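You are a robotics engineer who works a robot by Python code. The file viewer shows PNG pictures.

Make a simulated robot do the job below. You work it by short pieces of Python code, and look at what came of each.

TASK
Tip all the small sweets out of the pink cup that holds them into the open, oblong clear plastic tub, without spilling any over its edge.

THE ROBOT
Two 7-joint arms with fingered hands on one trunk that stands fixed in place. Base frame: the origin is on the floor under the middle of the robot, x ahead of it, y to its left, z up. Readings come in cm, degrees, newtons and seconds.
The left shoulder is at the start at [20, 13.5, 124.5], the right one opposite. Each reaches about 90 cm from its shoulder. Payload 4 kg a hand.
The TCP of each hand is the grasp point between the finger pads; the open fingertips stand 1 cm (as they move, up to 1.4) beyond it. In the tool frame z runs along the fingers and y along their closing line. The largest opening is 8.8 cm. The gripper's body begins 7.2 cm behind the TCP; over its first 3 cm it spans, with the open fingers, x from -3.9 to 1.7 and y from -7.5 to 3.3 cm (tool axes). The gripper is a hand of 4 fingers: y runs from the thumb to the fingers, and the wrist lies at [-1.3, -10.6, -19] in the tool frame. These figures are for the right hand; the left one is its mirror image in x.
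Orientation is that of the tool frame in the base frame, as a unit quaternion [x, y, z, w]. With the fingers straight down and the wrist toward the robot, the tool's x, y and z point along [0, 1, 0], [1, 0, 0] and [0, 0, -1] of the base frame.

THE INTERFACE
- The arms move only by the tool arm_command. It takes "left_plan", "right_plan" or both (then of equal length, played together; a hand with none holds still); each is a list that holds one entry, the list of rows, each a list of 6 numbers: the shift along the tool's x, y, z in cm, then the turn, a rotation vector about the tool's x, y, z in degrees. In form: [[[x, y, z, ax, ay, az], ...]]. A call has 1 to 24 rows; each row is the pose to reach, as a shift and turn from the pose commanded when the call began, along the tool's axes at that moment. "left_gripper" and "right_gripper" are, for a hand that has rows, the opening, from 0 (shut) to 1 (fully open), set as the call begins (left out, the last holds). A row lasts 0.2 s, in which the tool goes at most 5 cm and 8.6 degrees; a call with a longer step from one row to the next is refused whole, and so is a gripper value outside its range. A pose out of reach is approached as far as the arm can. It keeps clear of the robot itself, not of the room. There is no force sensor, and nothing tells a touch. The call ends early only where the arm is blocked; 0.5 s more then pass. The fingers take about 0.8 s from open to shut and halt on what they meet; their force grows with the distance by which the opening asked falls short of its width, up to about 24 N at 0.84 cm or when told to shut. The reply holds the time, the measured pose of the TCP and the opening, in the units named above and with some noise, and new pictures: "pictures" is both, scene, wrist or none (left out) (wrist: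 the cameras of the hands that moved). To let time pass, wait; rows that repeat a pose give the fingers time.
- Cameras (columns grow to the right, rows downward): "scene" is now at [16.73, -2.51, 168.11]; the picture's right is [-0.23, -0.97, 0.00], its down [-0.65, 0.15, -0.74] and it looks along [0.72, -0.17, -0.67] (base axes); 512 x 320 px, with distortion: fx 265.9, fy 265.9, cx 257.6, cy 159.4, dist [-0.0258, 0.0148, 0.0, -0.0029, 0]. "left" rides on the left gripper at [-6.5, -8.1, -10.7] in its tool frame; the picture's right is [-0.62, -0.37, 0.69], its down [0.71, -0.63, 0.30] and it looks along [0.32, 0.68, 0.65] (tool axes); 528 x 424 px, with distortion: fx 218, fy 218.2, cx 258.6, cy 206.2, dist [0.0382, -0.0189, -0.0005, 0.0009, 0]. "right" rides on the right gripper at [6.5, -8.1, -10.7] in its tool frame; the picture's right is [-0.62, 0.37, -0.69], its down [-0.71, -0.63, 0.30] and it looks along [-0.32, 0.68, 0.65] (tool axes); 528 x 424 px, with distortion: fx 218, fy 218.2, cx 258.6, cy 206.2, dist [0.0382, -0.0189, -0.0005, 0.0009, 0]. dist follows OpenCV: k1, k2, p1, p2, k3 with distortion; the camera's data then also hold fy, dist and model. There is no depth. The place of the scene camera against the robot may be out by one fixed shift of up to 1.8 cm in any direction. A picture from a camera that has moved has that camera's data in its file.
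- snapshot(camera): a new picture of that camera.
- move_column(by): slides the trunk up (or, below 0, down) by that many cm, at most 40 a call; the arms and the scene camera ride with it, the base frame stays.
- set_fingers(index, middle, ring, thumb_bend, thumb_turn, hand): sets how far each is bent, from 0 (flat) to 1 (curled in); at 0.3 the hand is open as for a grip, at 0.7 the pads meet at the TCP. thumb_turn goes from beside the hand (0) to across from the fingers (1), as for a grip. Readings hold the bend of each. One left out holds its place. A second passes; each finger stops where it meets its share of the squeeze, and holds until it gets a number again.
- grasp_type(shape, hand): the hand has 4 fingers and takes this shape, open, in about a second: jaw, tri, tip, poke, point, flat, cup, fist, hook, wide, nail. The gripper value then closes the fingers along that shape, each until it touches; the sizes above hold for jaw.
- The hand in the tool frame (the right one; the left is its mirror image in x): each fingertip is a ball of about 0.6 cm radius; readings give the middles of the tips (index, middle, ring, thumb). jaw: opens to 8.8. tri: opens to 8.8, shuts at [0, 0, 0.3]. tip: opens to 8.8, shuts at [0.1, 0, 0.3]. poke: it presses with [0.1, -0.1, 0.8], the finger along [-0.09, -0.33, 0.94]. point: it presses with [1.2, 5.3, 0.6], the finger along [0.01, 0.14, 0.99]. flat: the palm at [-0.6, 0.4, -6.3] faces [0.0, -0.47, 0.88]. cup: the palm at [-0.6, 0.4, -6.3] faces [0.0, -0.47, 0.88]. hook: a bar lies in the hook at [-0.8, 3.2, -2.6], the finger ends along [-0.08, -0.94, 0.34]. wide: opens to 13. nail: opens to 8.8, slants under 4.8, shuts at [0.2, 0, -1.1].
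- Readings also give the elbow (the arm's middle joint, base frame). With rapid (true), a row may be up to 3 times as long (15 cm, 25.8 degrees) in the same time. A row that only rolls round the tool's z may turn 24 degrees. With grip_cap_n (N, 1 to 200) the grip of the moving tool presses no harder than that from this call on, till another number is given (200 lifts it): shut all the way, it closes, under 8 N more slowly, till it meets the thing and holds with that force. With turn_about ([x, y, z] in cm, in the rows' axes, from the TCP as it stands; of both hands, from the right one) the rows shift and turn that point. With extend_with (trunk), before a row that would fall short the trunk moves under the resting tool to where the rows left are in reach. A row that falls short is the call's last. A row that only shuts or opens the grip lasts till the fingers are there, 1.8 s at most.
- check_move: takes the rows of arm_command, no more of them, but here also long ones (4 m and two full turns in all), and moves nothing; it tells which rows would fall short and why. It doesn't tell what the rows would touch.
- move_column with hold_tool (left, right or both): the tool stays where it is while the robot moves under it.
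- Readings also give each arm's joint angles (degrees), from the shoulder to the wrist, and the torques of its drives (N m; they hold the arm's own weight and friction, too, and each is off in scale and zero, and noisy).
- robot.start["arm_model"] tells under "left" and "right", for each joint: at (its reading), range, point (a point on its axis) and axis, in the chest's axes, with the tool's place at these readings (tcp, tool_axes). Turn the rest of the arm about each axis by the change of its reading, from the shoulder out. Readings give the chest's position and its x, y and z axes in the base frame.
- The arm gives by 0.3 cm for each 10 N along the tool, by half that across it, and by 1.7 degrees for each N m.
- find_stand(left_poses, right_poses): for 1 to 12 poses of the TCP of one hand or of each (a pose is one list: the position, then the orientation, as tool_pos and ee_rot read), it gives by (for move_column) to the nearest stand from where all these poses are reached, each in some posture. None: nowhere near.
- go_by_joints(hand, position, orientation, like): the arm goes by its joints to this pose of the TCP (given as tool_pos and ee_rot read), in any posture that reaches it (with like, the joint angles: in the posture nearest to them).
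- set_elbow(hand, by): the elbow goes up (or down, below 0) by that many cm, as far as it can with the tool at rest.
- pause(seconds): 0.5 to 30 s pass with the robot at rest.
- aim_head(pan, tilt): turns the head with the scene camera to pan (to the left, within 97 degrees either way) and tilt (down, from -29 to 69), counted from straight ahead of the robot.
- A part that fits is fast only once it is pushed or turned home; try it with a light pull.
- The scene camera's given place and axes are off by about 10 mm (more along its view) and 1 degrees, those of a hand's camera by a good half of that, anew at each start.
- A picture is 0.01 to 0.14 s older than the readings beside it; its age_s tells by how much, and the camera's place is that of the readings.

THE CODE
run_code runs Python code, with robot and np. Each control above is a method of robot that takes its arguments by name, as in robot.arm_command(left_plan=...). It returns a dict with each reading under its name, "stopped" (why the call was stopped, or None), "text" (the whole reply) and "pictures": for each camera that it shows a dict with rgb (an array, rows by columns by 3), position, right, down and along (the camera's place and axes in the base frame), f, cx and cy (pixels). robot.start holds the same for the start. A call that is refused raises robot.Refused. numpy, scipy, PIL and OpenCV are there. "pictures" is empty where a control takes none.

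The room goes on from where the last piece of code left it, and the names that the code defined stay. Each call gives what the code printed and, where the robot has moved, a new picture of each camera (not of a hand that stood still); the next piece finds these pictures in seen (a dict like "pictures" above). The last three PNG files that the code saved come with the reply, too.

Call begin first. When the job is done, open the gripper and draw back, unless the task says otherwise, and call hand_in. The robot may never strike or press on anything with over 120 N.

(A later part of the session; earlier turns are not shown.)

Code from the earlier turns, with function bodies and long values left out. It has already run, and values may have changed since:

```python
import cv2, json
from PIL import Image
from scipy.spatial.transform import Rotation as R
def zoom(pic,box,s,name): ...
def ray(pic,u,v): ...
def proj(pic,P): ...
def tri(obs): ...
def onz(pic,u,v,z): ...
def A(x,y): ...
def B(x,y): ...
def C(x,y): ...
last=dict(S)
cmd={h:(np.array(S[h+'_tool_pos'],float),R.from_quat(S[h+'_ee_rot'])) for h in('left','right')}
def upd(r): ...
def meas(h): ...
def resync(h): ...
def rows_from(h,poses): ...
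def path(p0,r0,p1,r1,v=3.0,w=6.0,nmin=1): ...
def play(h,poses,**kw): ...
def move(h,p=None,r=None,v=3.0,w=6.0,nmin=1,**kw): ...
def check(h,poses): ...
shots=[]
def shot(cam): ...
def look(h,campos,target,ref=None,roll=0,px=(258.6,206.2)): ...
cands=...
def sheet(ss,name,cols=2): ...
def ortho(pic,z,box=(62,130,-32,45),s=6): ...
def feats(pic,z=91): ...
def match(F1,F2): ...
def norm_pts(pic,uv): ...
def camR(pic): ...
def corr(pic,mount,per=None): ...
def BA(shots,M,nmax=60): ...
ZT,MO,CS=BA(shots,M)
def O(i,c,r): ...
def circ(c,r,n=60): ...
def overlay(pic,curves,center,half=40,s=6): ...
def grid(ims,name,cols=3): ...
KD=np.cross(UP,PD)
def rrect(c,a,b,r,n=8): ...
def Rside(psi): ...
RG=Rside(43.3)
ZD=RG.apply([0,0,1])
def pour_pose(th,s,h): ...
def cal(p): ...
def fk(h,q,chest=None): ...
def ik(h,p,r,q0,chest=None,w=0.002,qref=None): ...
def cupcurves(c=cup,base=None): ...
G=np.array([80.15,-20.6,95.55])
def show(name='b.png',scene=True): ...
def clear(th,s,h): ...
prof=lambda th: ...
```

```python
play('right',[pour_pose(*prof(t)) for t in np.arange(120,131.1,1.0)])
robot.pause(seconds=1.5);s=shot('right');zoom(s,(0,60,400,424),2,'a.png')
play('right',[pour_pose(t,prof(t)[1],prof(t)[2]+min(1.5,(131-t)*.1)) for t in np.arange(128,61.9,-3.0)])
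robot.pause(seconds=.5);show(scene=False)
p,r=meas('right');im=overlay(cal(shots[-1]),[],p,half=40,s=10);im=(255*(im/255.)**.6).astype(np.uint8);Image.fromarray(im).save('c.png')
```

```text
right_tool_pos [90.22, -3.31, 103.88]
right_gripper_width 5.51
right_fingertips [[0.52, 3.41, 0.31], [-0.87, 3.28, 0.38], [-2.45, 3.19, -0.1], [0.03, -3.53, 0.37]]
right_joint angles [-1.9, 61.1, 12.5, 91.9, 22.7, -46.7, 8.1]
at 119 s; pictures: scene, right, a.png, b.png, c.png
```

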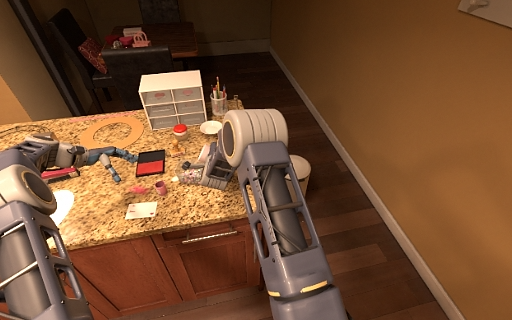

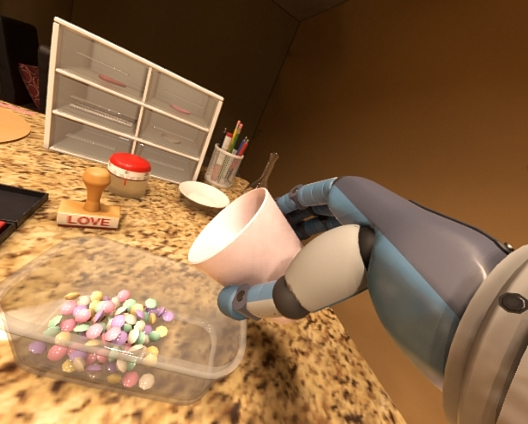

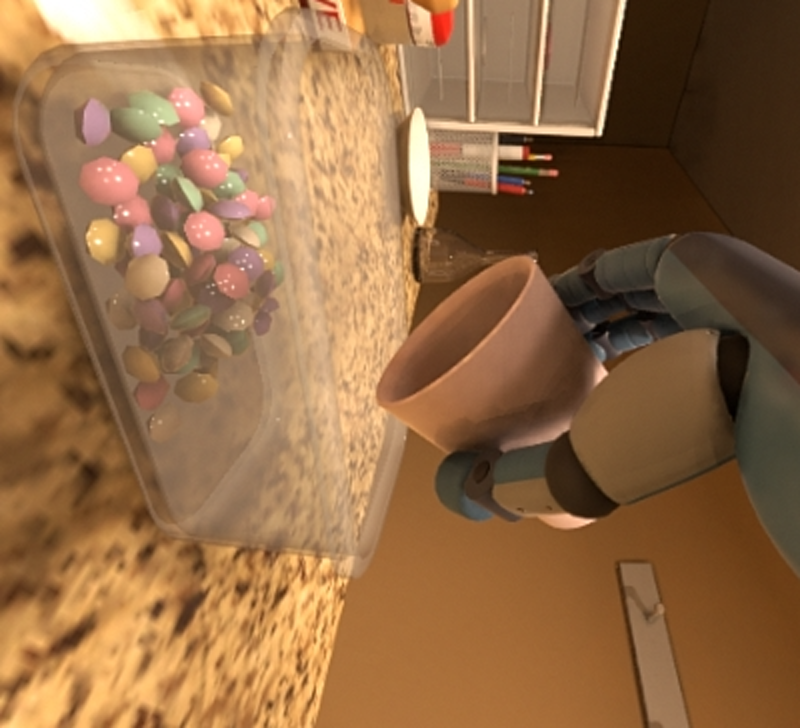

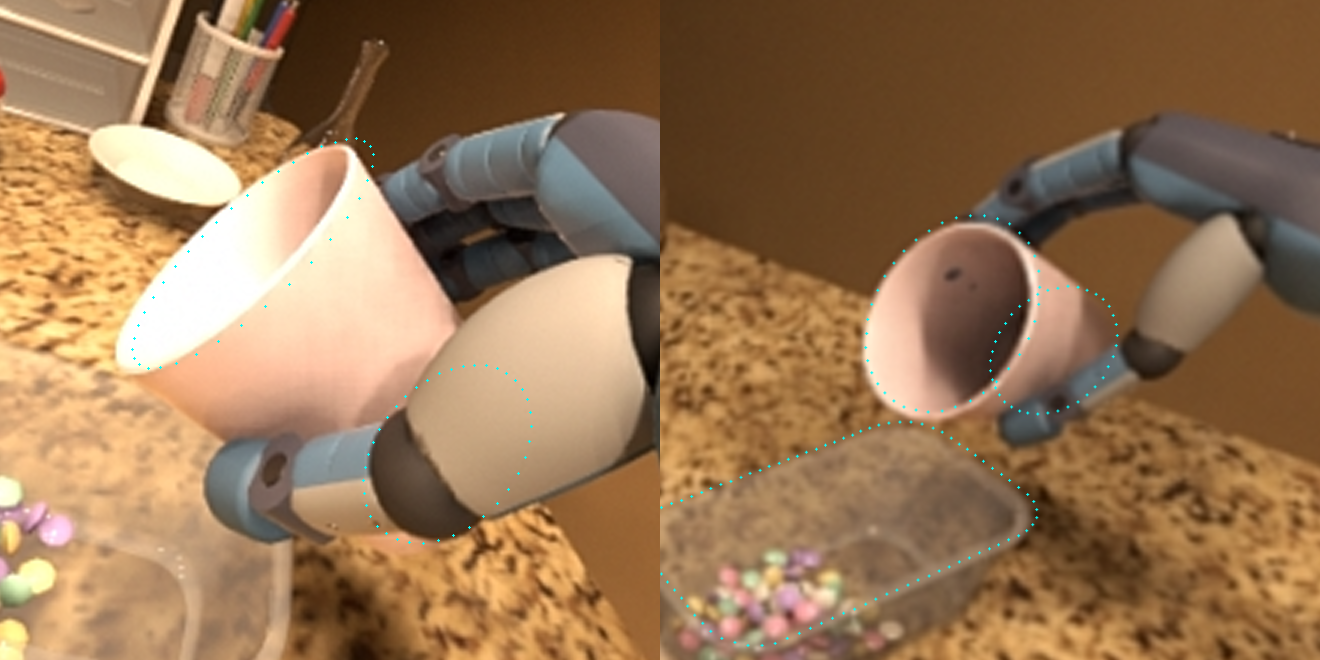

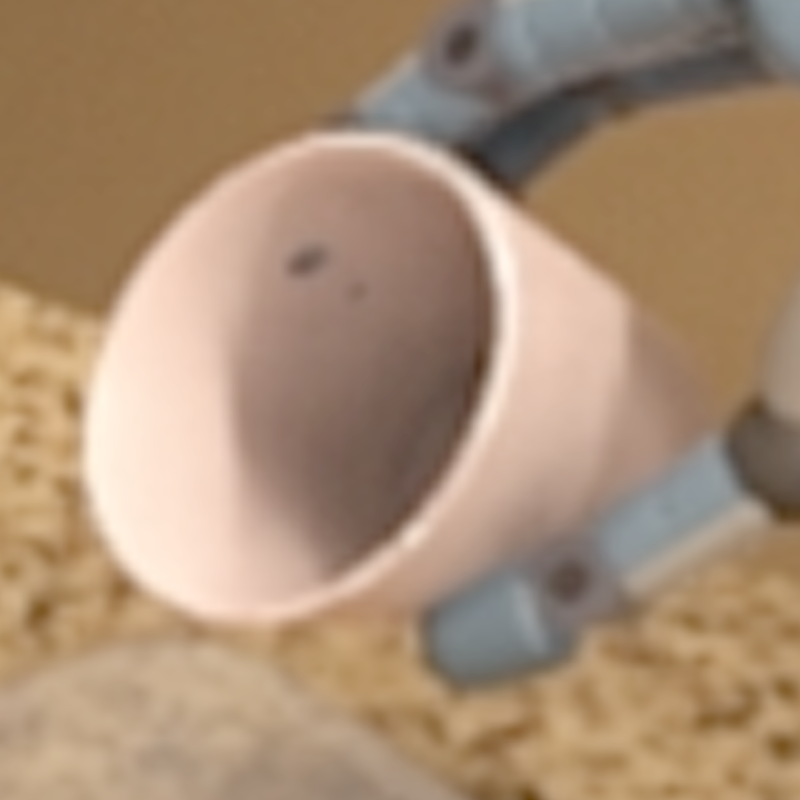

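```python
p0,r0=cmd['right']
move('right',p0+[0,0,4],v=1.5)
r1=R.from_rotvec([0,0,np.radians(35)])*R.from_rotvec(KD*np.radians(64))*RG
p1=np.array([89,-2,108.5]);print(check('right',[(p1,r1)]))
move('right',p1,r1,w=4);robot.pause(seconds=.5)
s=shot('left');p,r=meas('right');im=overlay(cal(s),[],p,half=40,s=10);im=(255*(im/255.)**.6).astype(np.uint8);Image.fromarray(im).save('c.png')
zoom(s,(200,0,528,330),3,'a.png');print(last['right_joint angles'])
```

```text
every row is in reach
right fingertips at the last pose, as now bent (base frame): [[91.9, -1.1, 110.0], [92.2, -2.3, 109.2], [92.4, -3.7, 108.9], [86.0, -2.0, 106.7]]
[20.8, 60.8, 31.6, 90.2, -38.8, -27.9, 24.5]
at 123 s; pictures: scene, right, c.png, a.png
```

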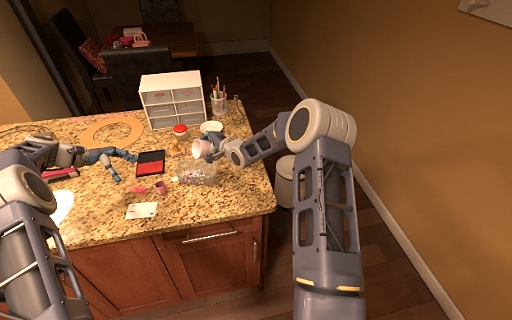

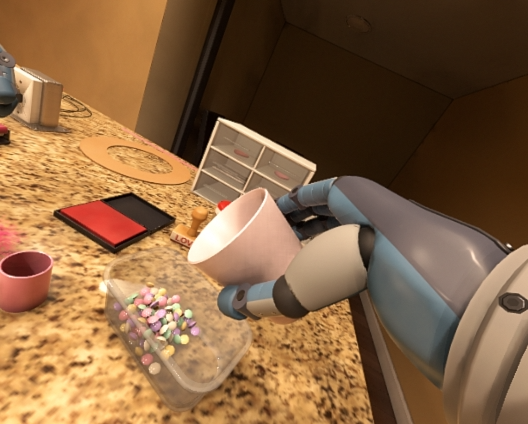

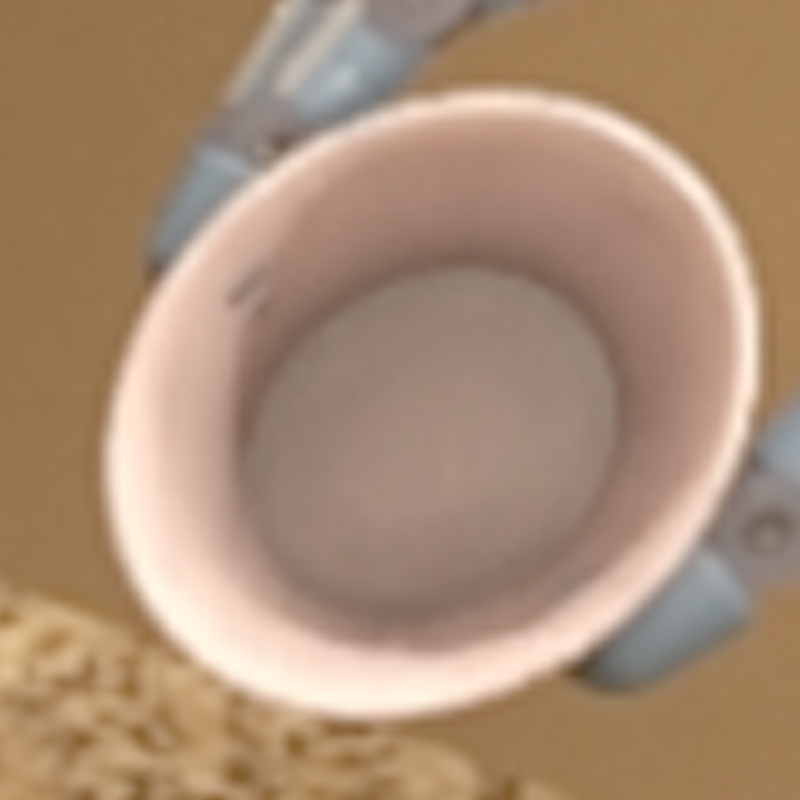

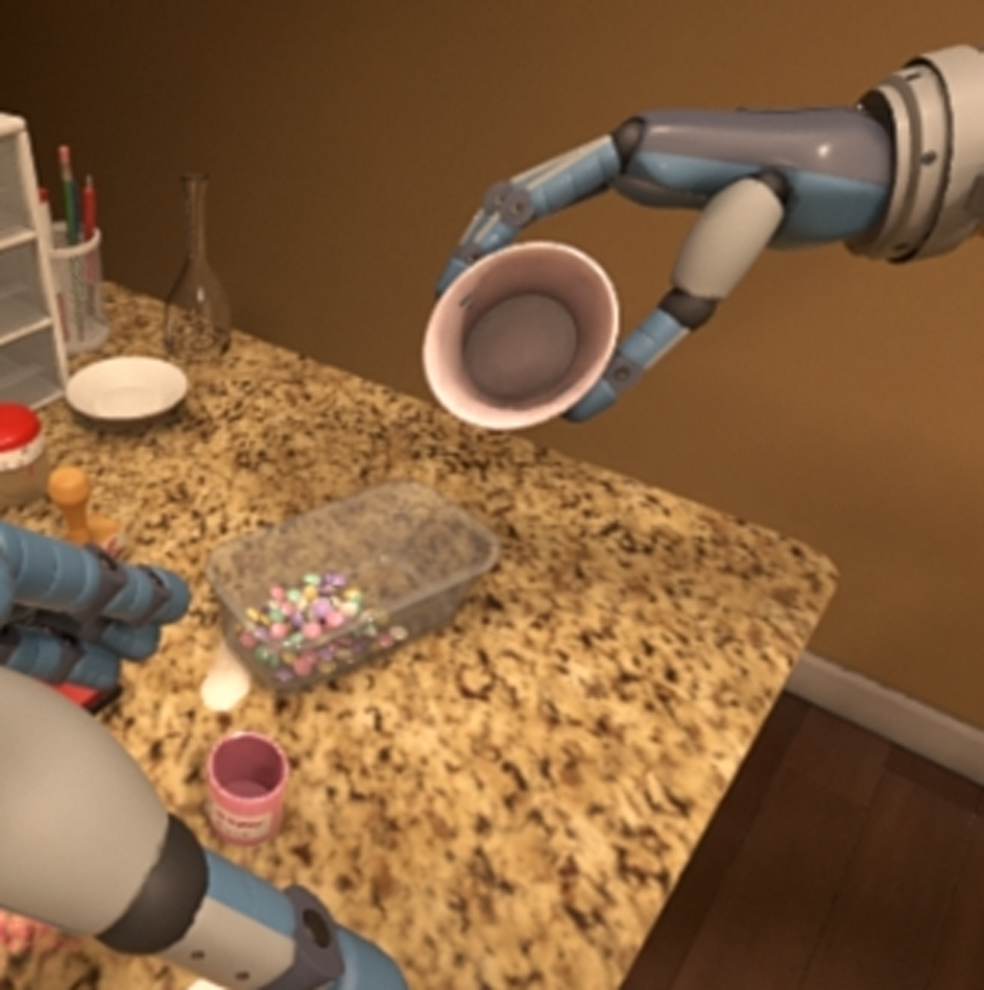

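```python
move('right',[87,-8,108],RG,w=5,v=2)
move('right',G+[0,0,8],RG,v=2)
move('right',G+[0,0,1.0],RG,v=1.0)
robot.pause(seconds=.5);show()
```

```text
right_tool_pos [80.05, -20.57, 96.55]
right_gripper_width 5.64
right_fingertips [[0.44, 3.37, 0.22], [-0.87, 3.36, 0.24], [-2.3, 3.05, 0.03], [0.08, -3.37, 0.3]]
right_joint angles [50.4, 92.5, 37.7, 97.4, -48.6, -65.6, 59.2]
at 131 s; pictures: scene, right, b.png
```

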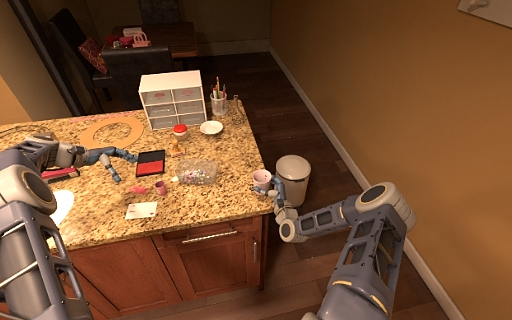

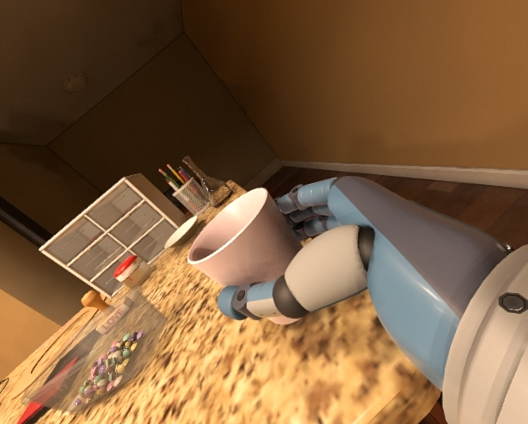

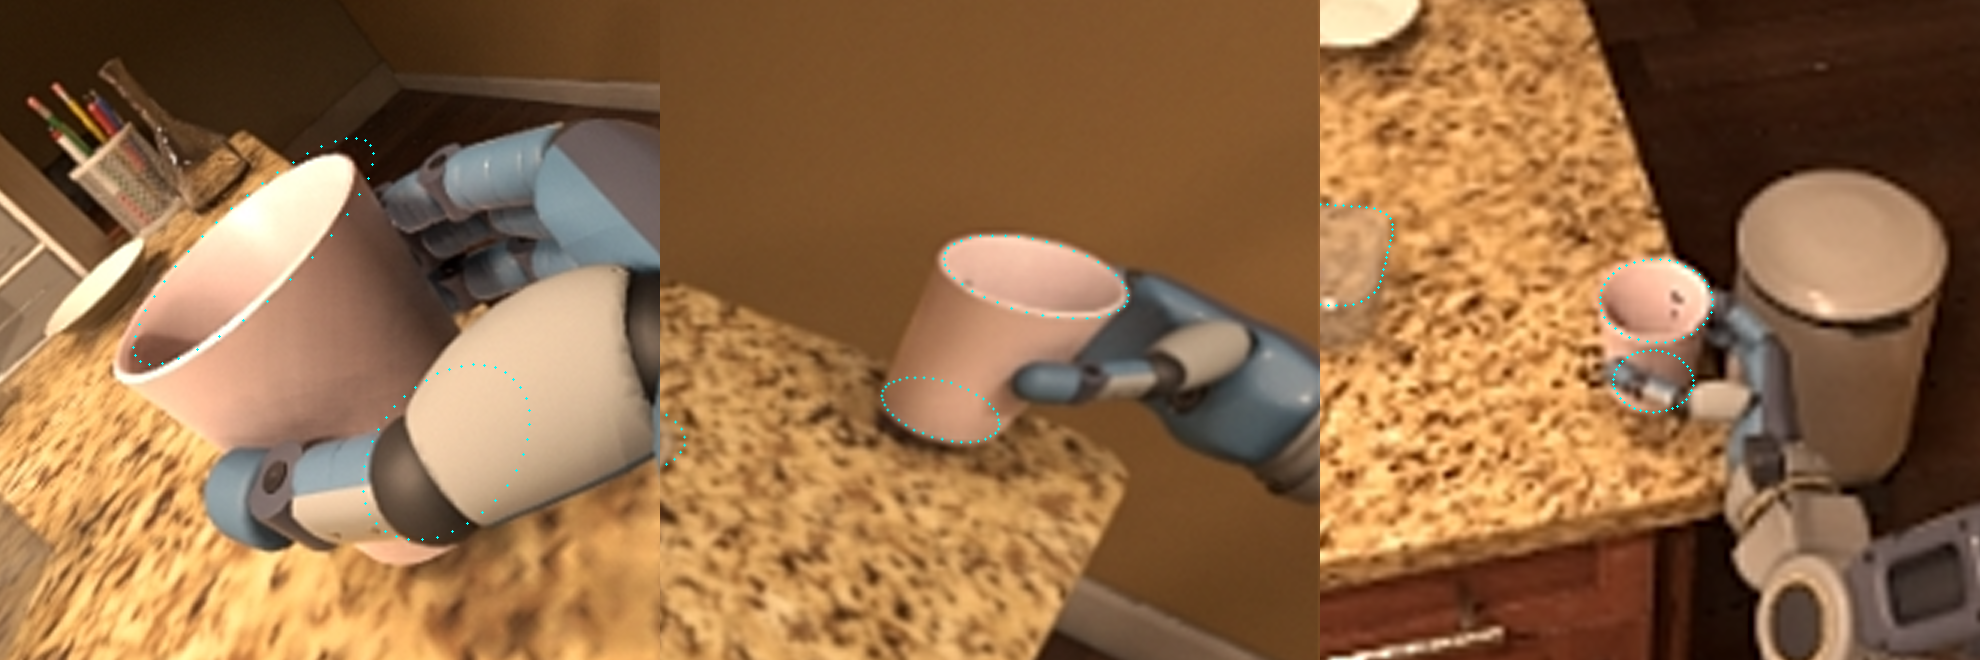

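```python
move('right',G+[0,0,-0.03],RG,v=0.25)
play('right',[cmd['right']]*3,right_gripper=0,grip_cap_n=3)
play('right',[cmd['right']]*4,right_gripper=0.76)
play('right',[cmd['right']]*4,right_gripper=1.0)
robot.pause(seconds=.5);show()
```

```text
right_tool_pos [80.05, -20.64, 95.42]
right_gripper_width 8.81
right_fingertips [[0.47, 4.82, 0.2], [-0.88, 5.02, 0.38], [-2.24, 5.02, 0.07], [0.06, -5.03, 0.07]]
right_joint angles [50.0, 93.8, 37.2, 95.7, -49.4, -65.6, 59.9]
at 137 s; pictures: scene, right, b.png
```

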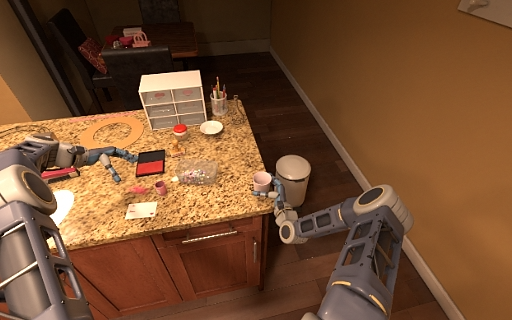

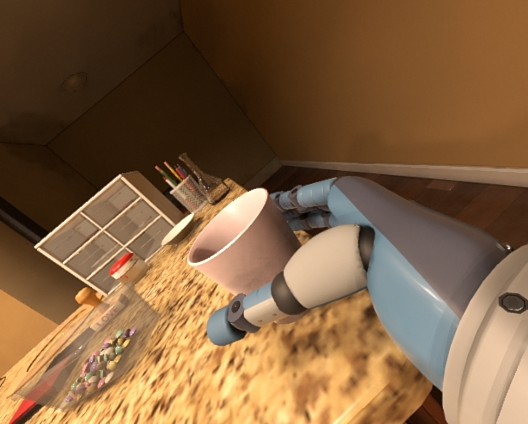

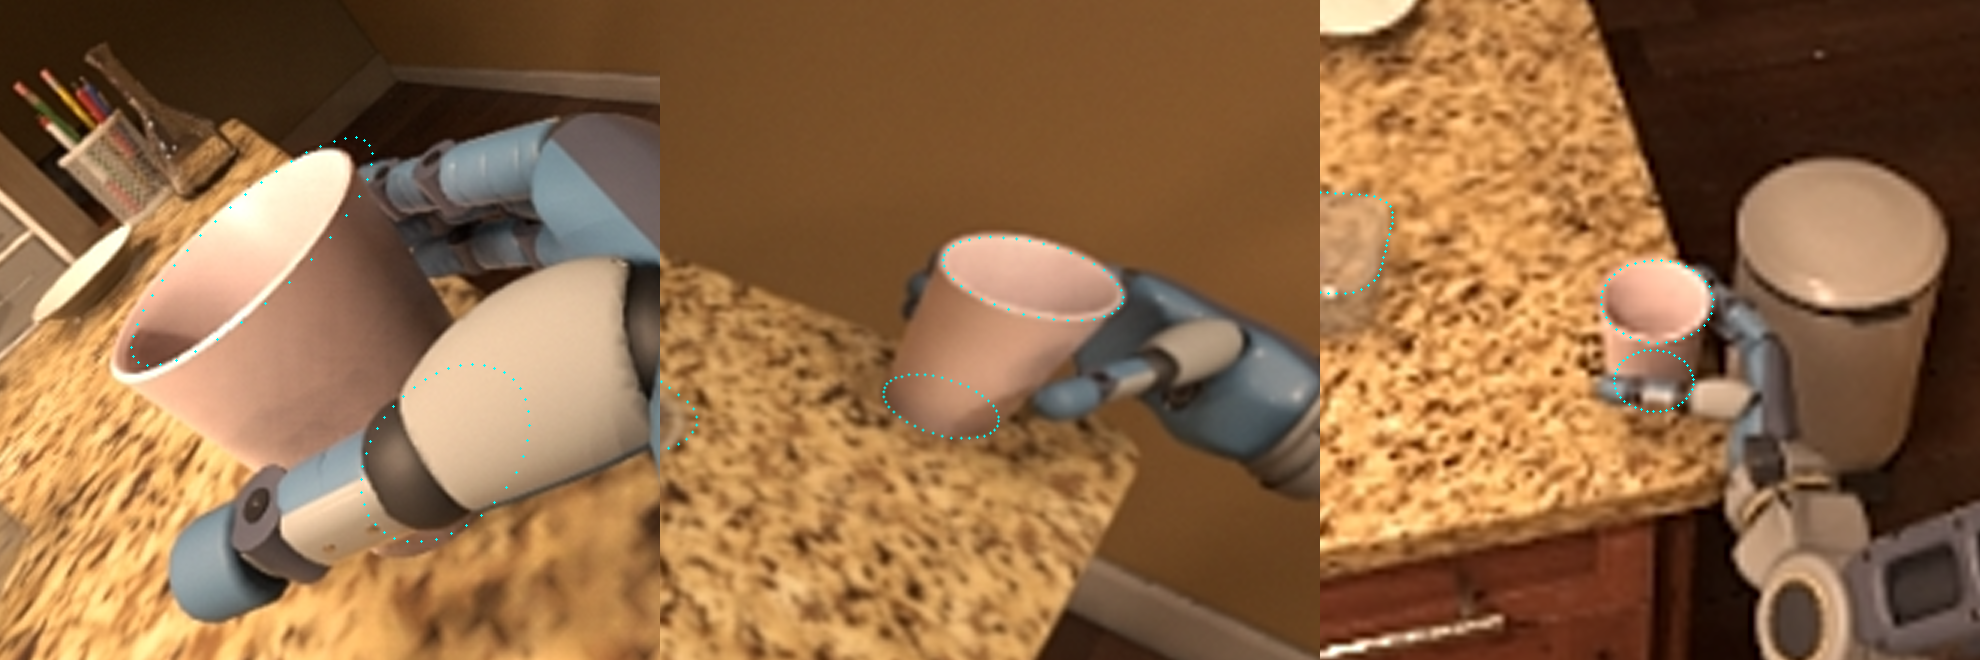

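```python
move('right',G-4*ZD+[0,0,0.1],v=0.8);move('right',G-12*ZD+[0,0,0.3],v=1.5)
move('right',[68,-34,114],v=2.5)
after=[]
for i in(0,1):
    h,cp,t,ro,px=cands[i];p,r=look(h,cp,t,roll=ro,px=px);move(h,p,r);robot.pause(seconds=.5);after.append(shot('left'))
move('left',[66,24,122]);robot.pause(seconds=.5)
box=(70,118,-28,24)
ims=[ortho(CS[5],ZT,box,14)[0],ortho(cal(after[0]),ZT,box,14)[0],ortho(CS[6],ZT,box,14)[0],ortho(cal(after[1]),ZT,box,14)[0]]
grid(ims,'a.png',2)
s=shot('scene');zoom(s,(60,60,330,300),4,'b.png')
```

```text
at 150 s; pictures: scene, right, left, a.png, b.png
```

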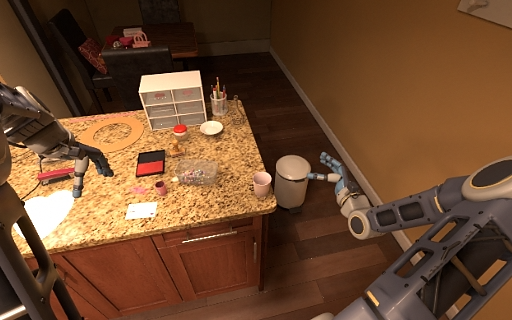

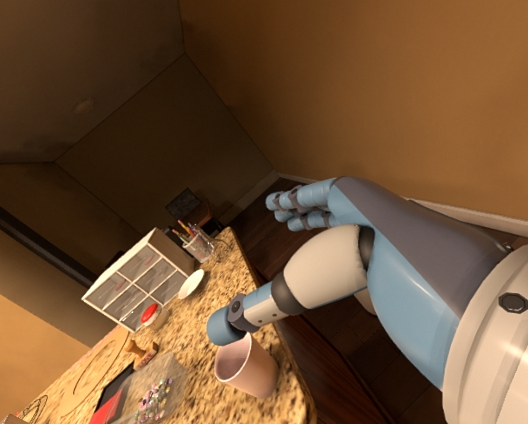

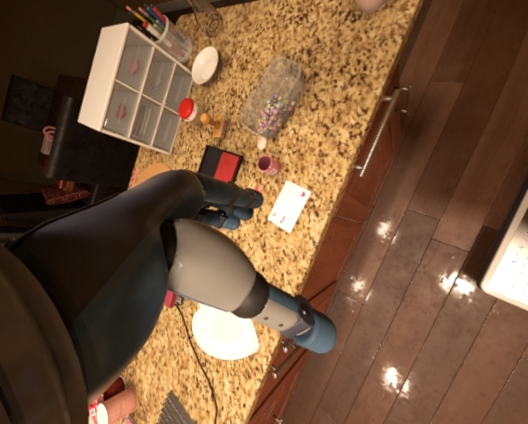

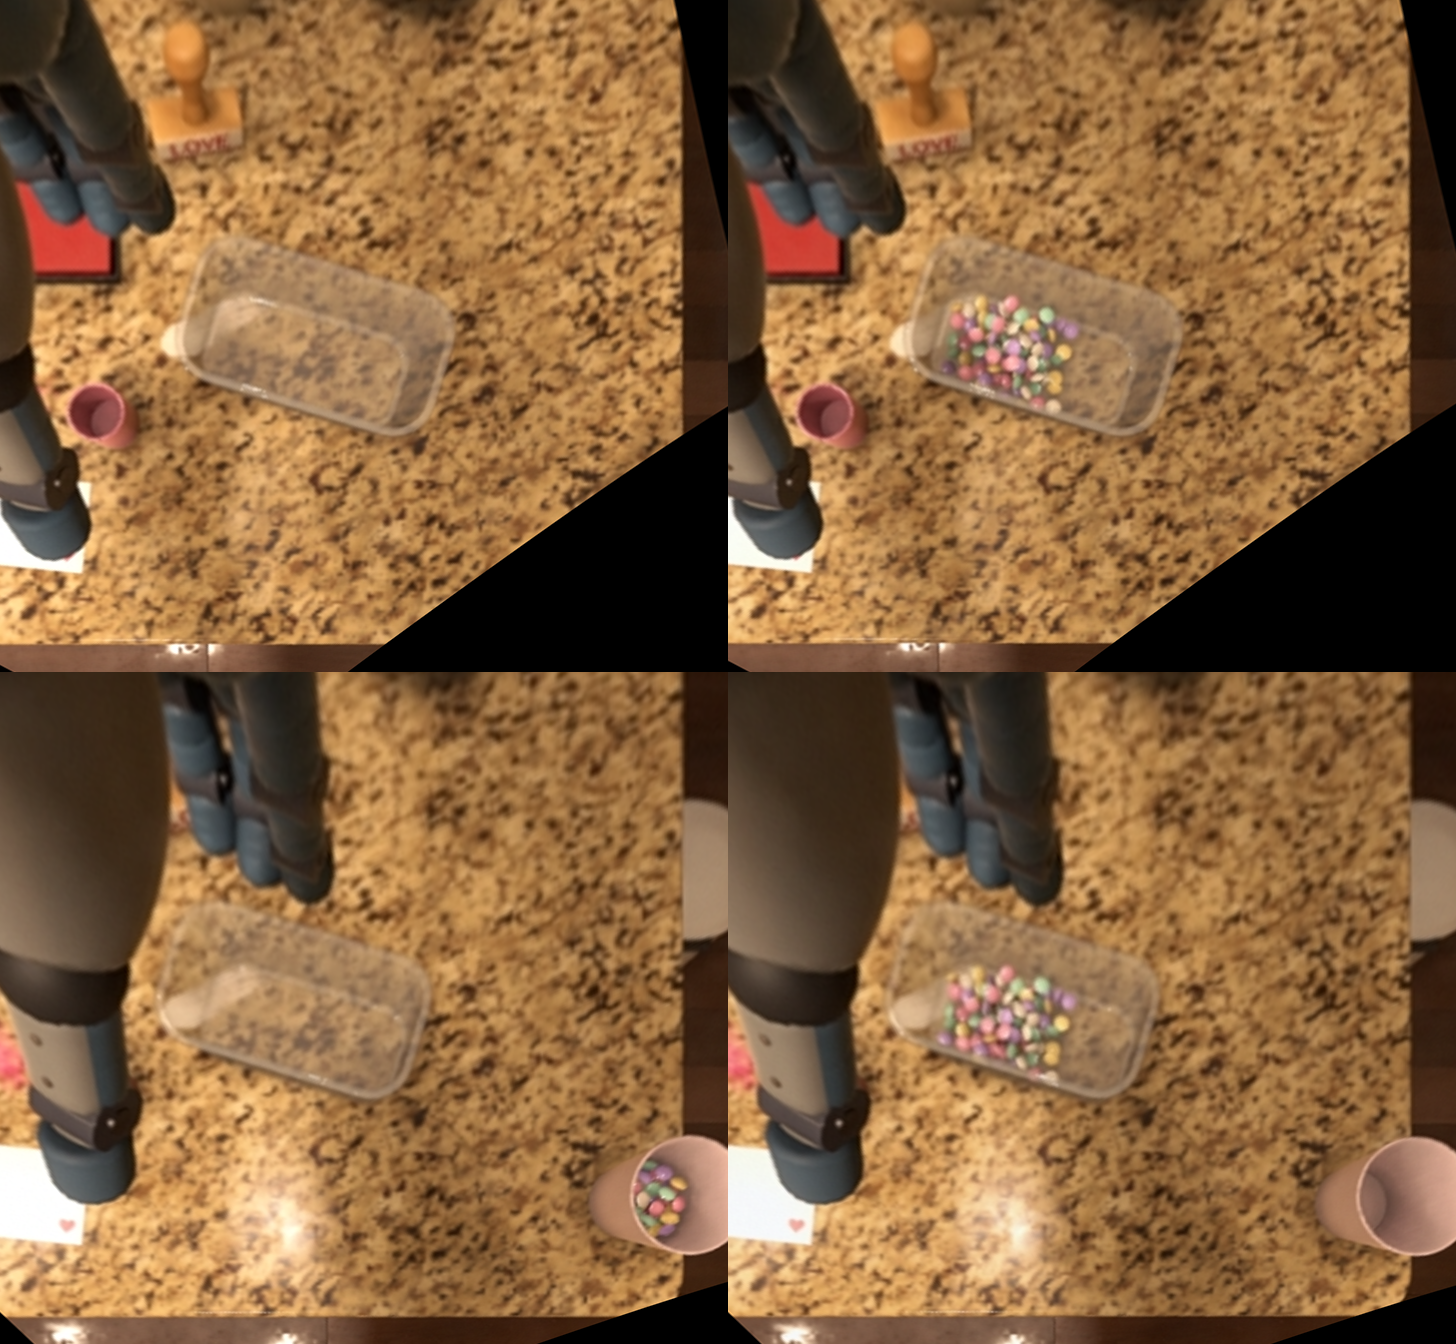

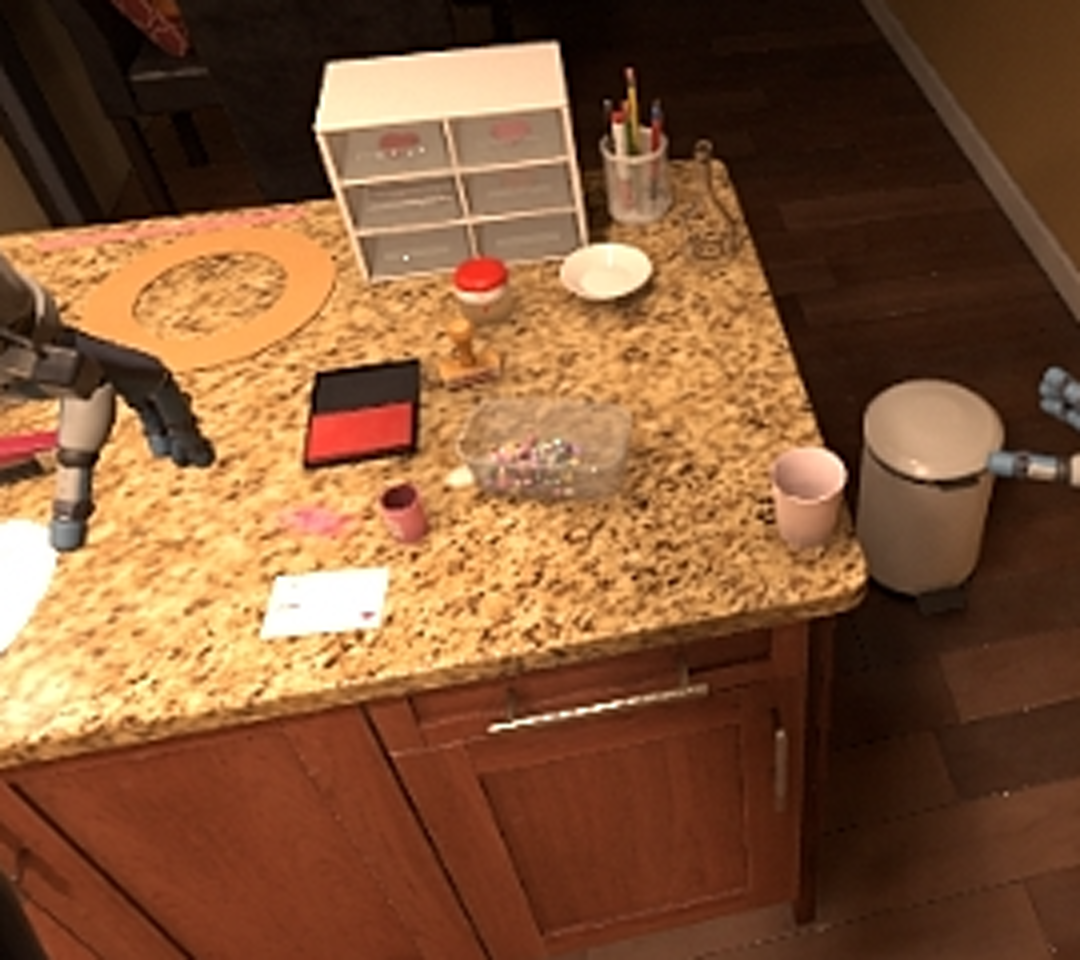

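```python
outs=[]
for b,a in((CS[5],cal(after[0])),(CS[6],cal(after[1])),(CS[0],cal(s))):
    box=(70,130,-28,35)
    x=ortho(b,ZT,box,9)[0].astype(np.float32);y=ortho(a,ZT,box,9)[0].astype(np.float32)
    gx,gy=x.mean(2),y.mean(2);W=np.eye(3,dtype=np.float32)
    mask=np.zeros(gx.shape,np.uint8);mask[150:480,280:500]=1
    _,W=cv2.findTransformECC(gx,gy,W,cv2.MOTION_HOMOGRAPHY,(3,100,1e-6),None,3)
    y=cv2.warpPerspective(y,W,gx.shape[::-1],flags=cv2.INTER_LINEAR+cv2.WARP_INVERSE_MAP)
    y*=np.median(x[mask>0],0)/np.median(y[mask>0],0)
    d=cv2.GaussianBlur(np.abs(cv2.GaussianBlur(x-y,(0,0),1.2)),(0,0),1)
    outs.append(np.clip(d*4,0,255).astype(np.uint8))
grid(outs,'a.png',3)
```

```text
at 150 s; pictures: a.png
```

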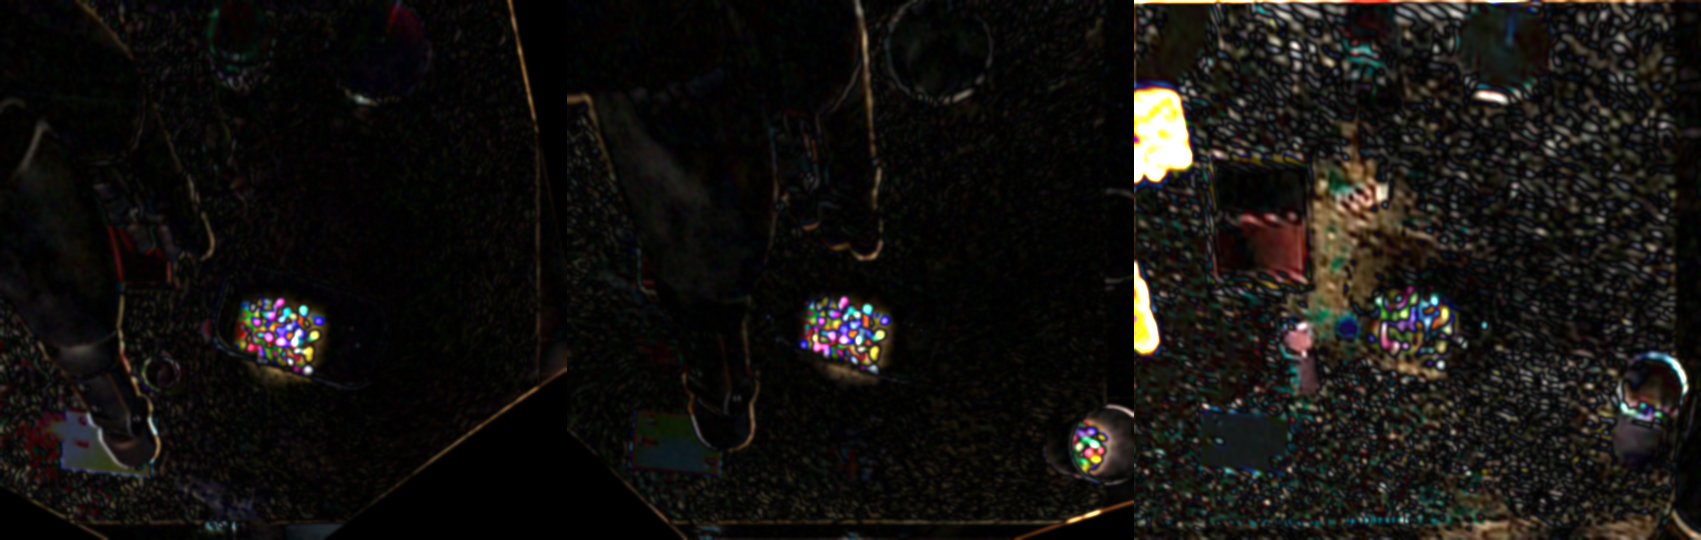

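Request:
hand_in()

```text
Handed in.
```

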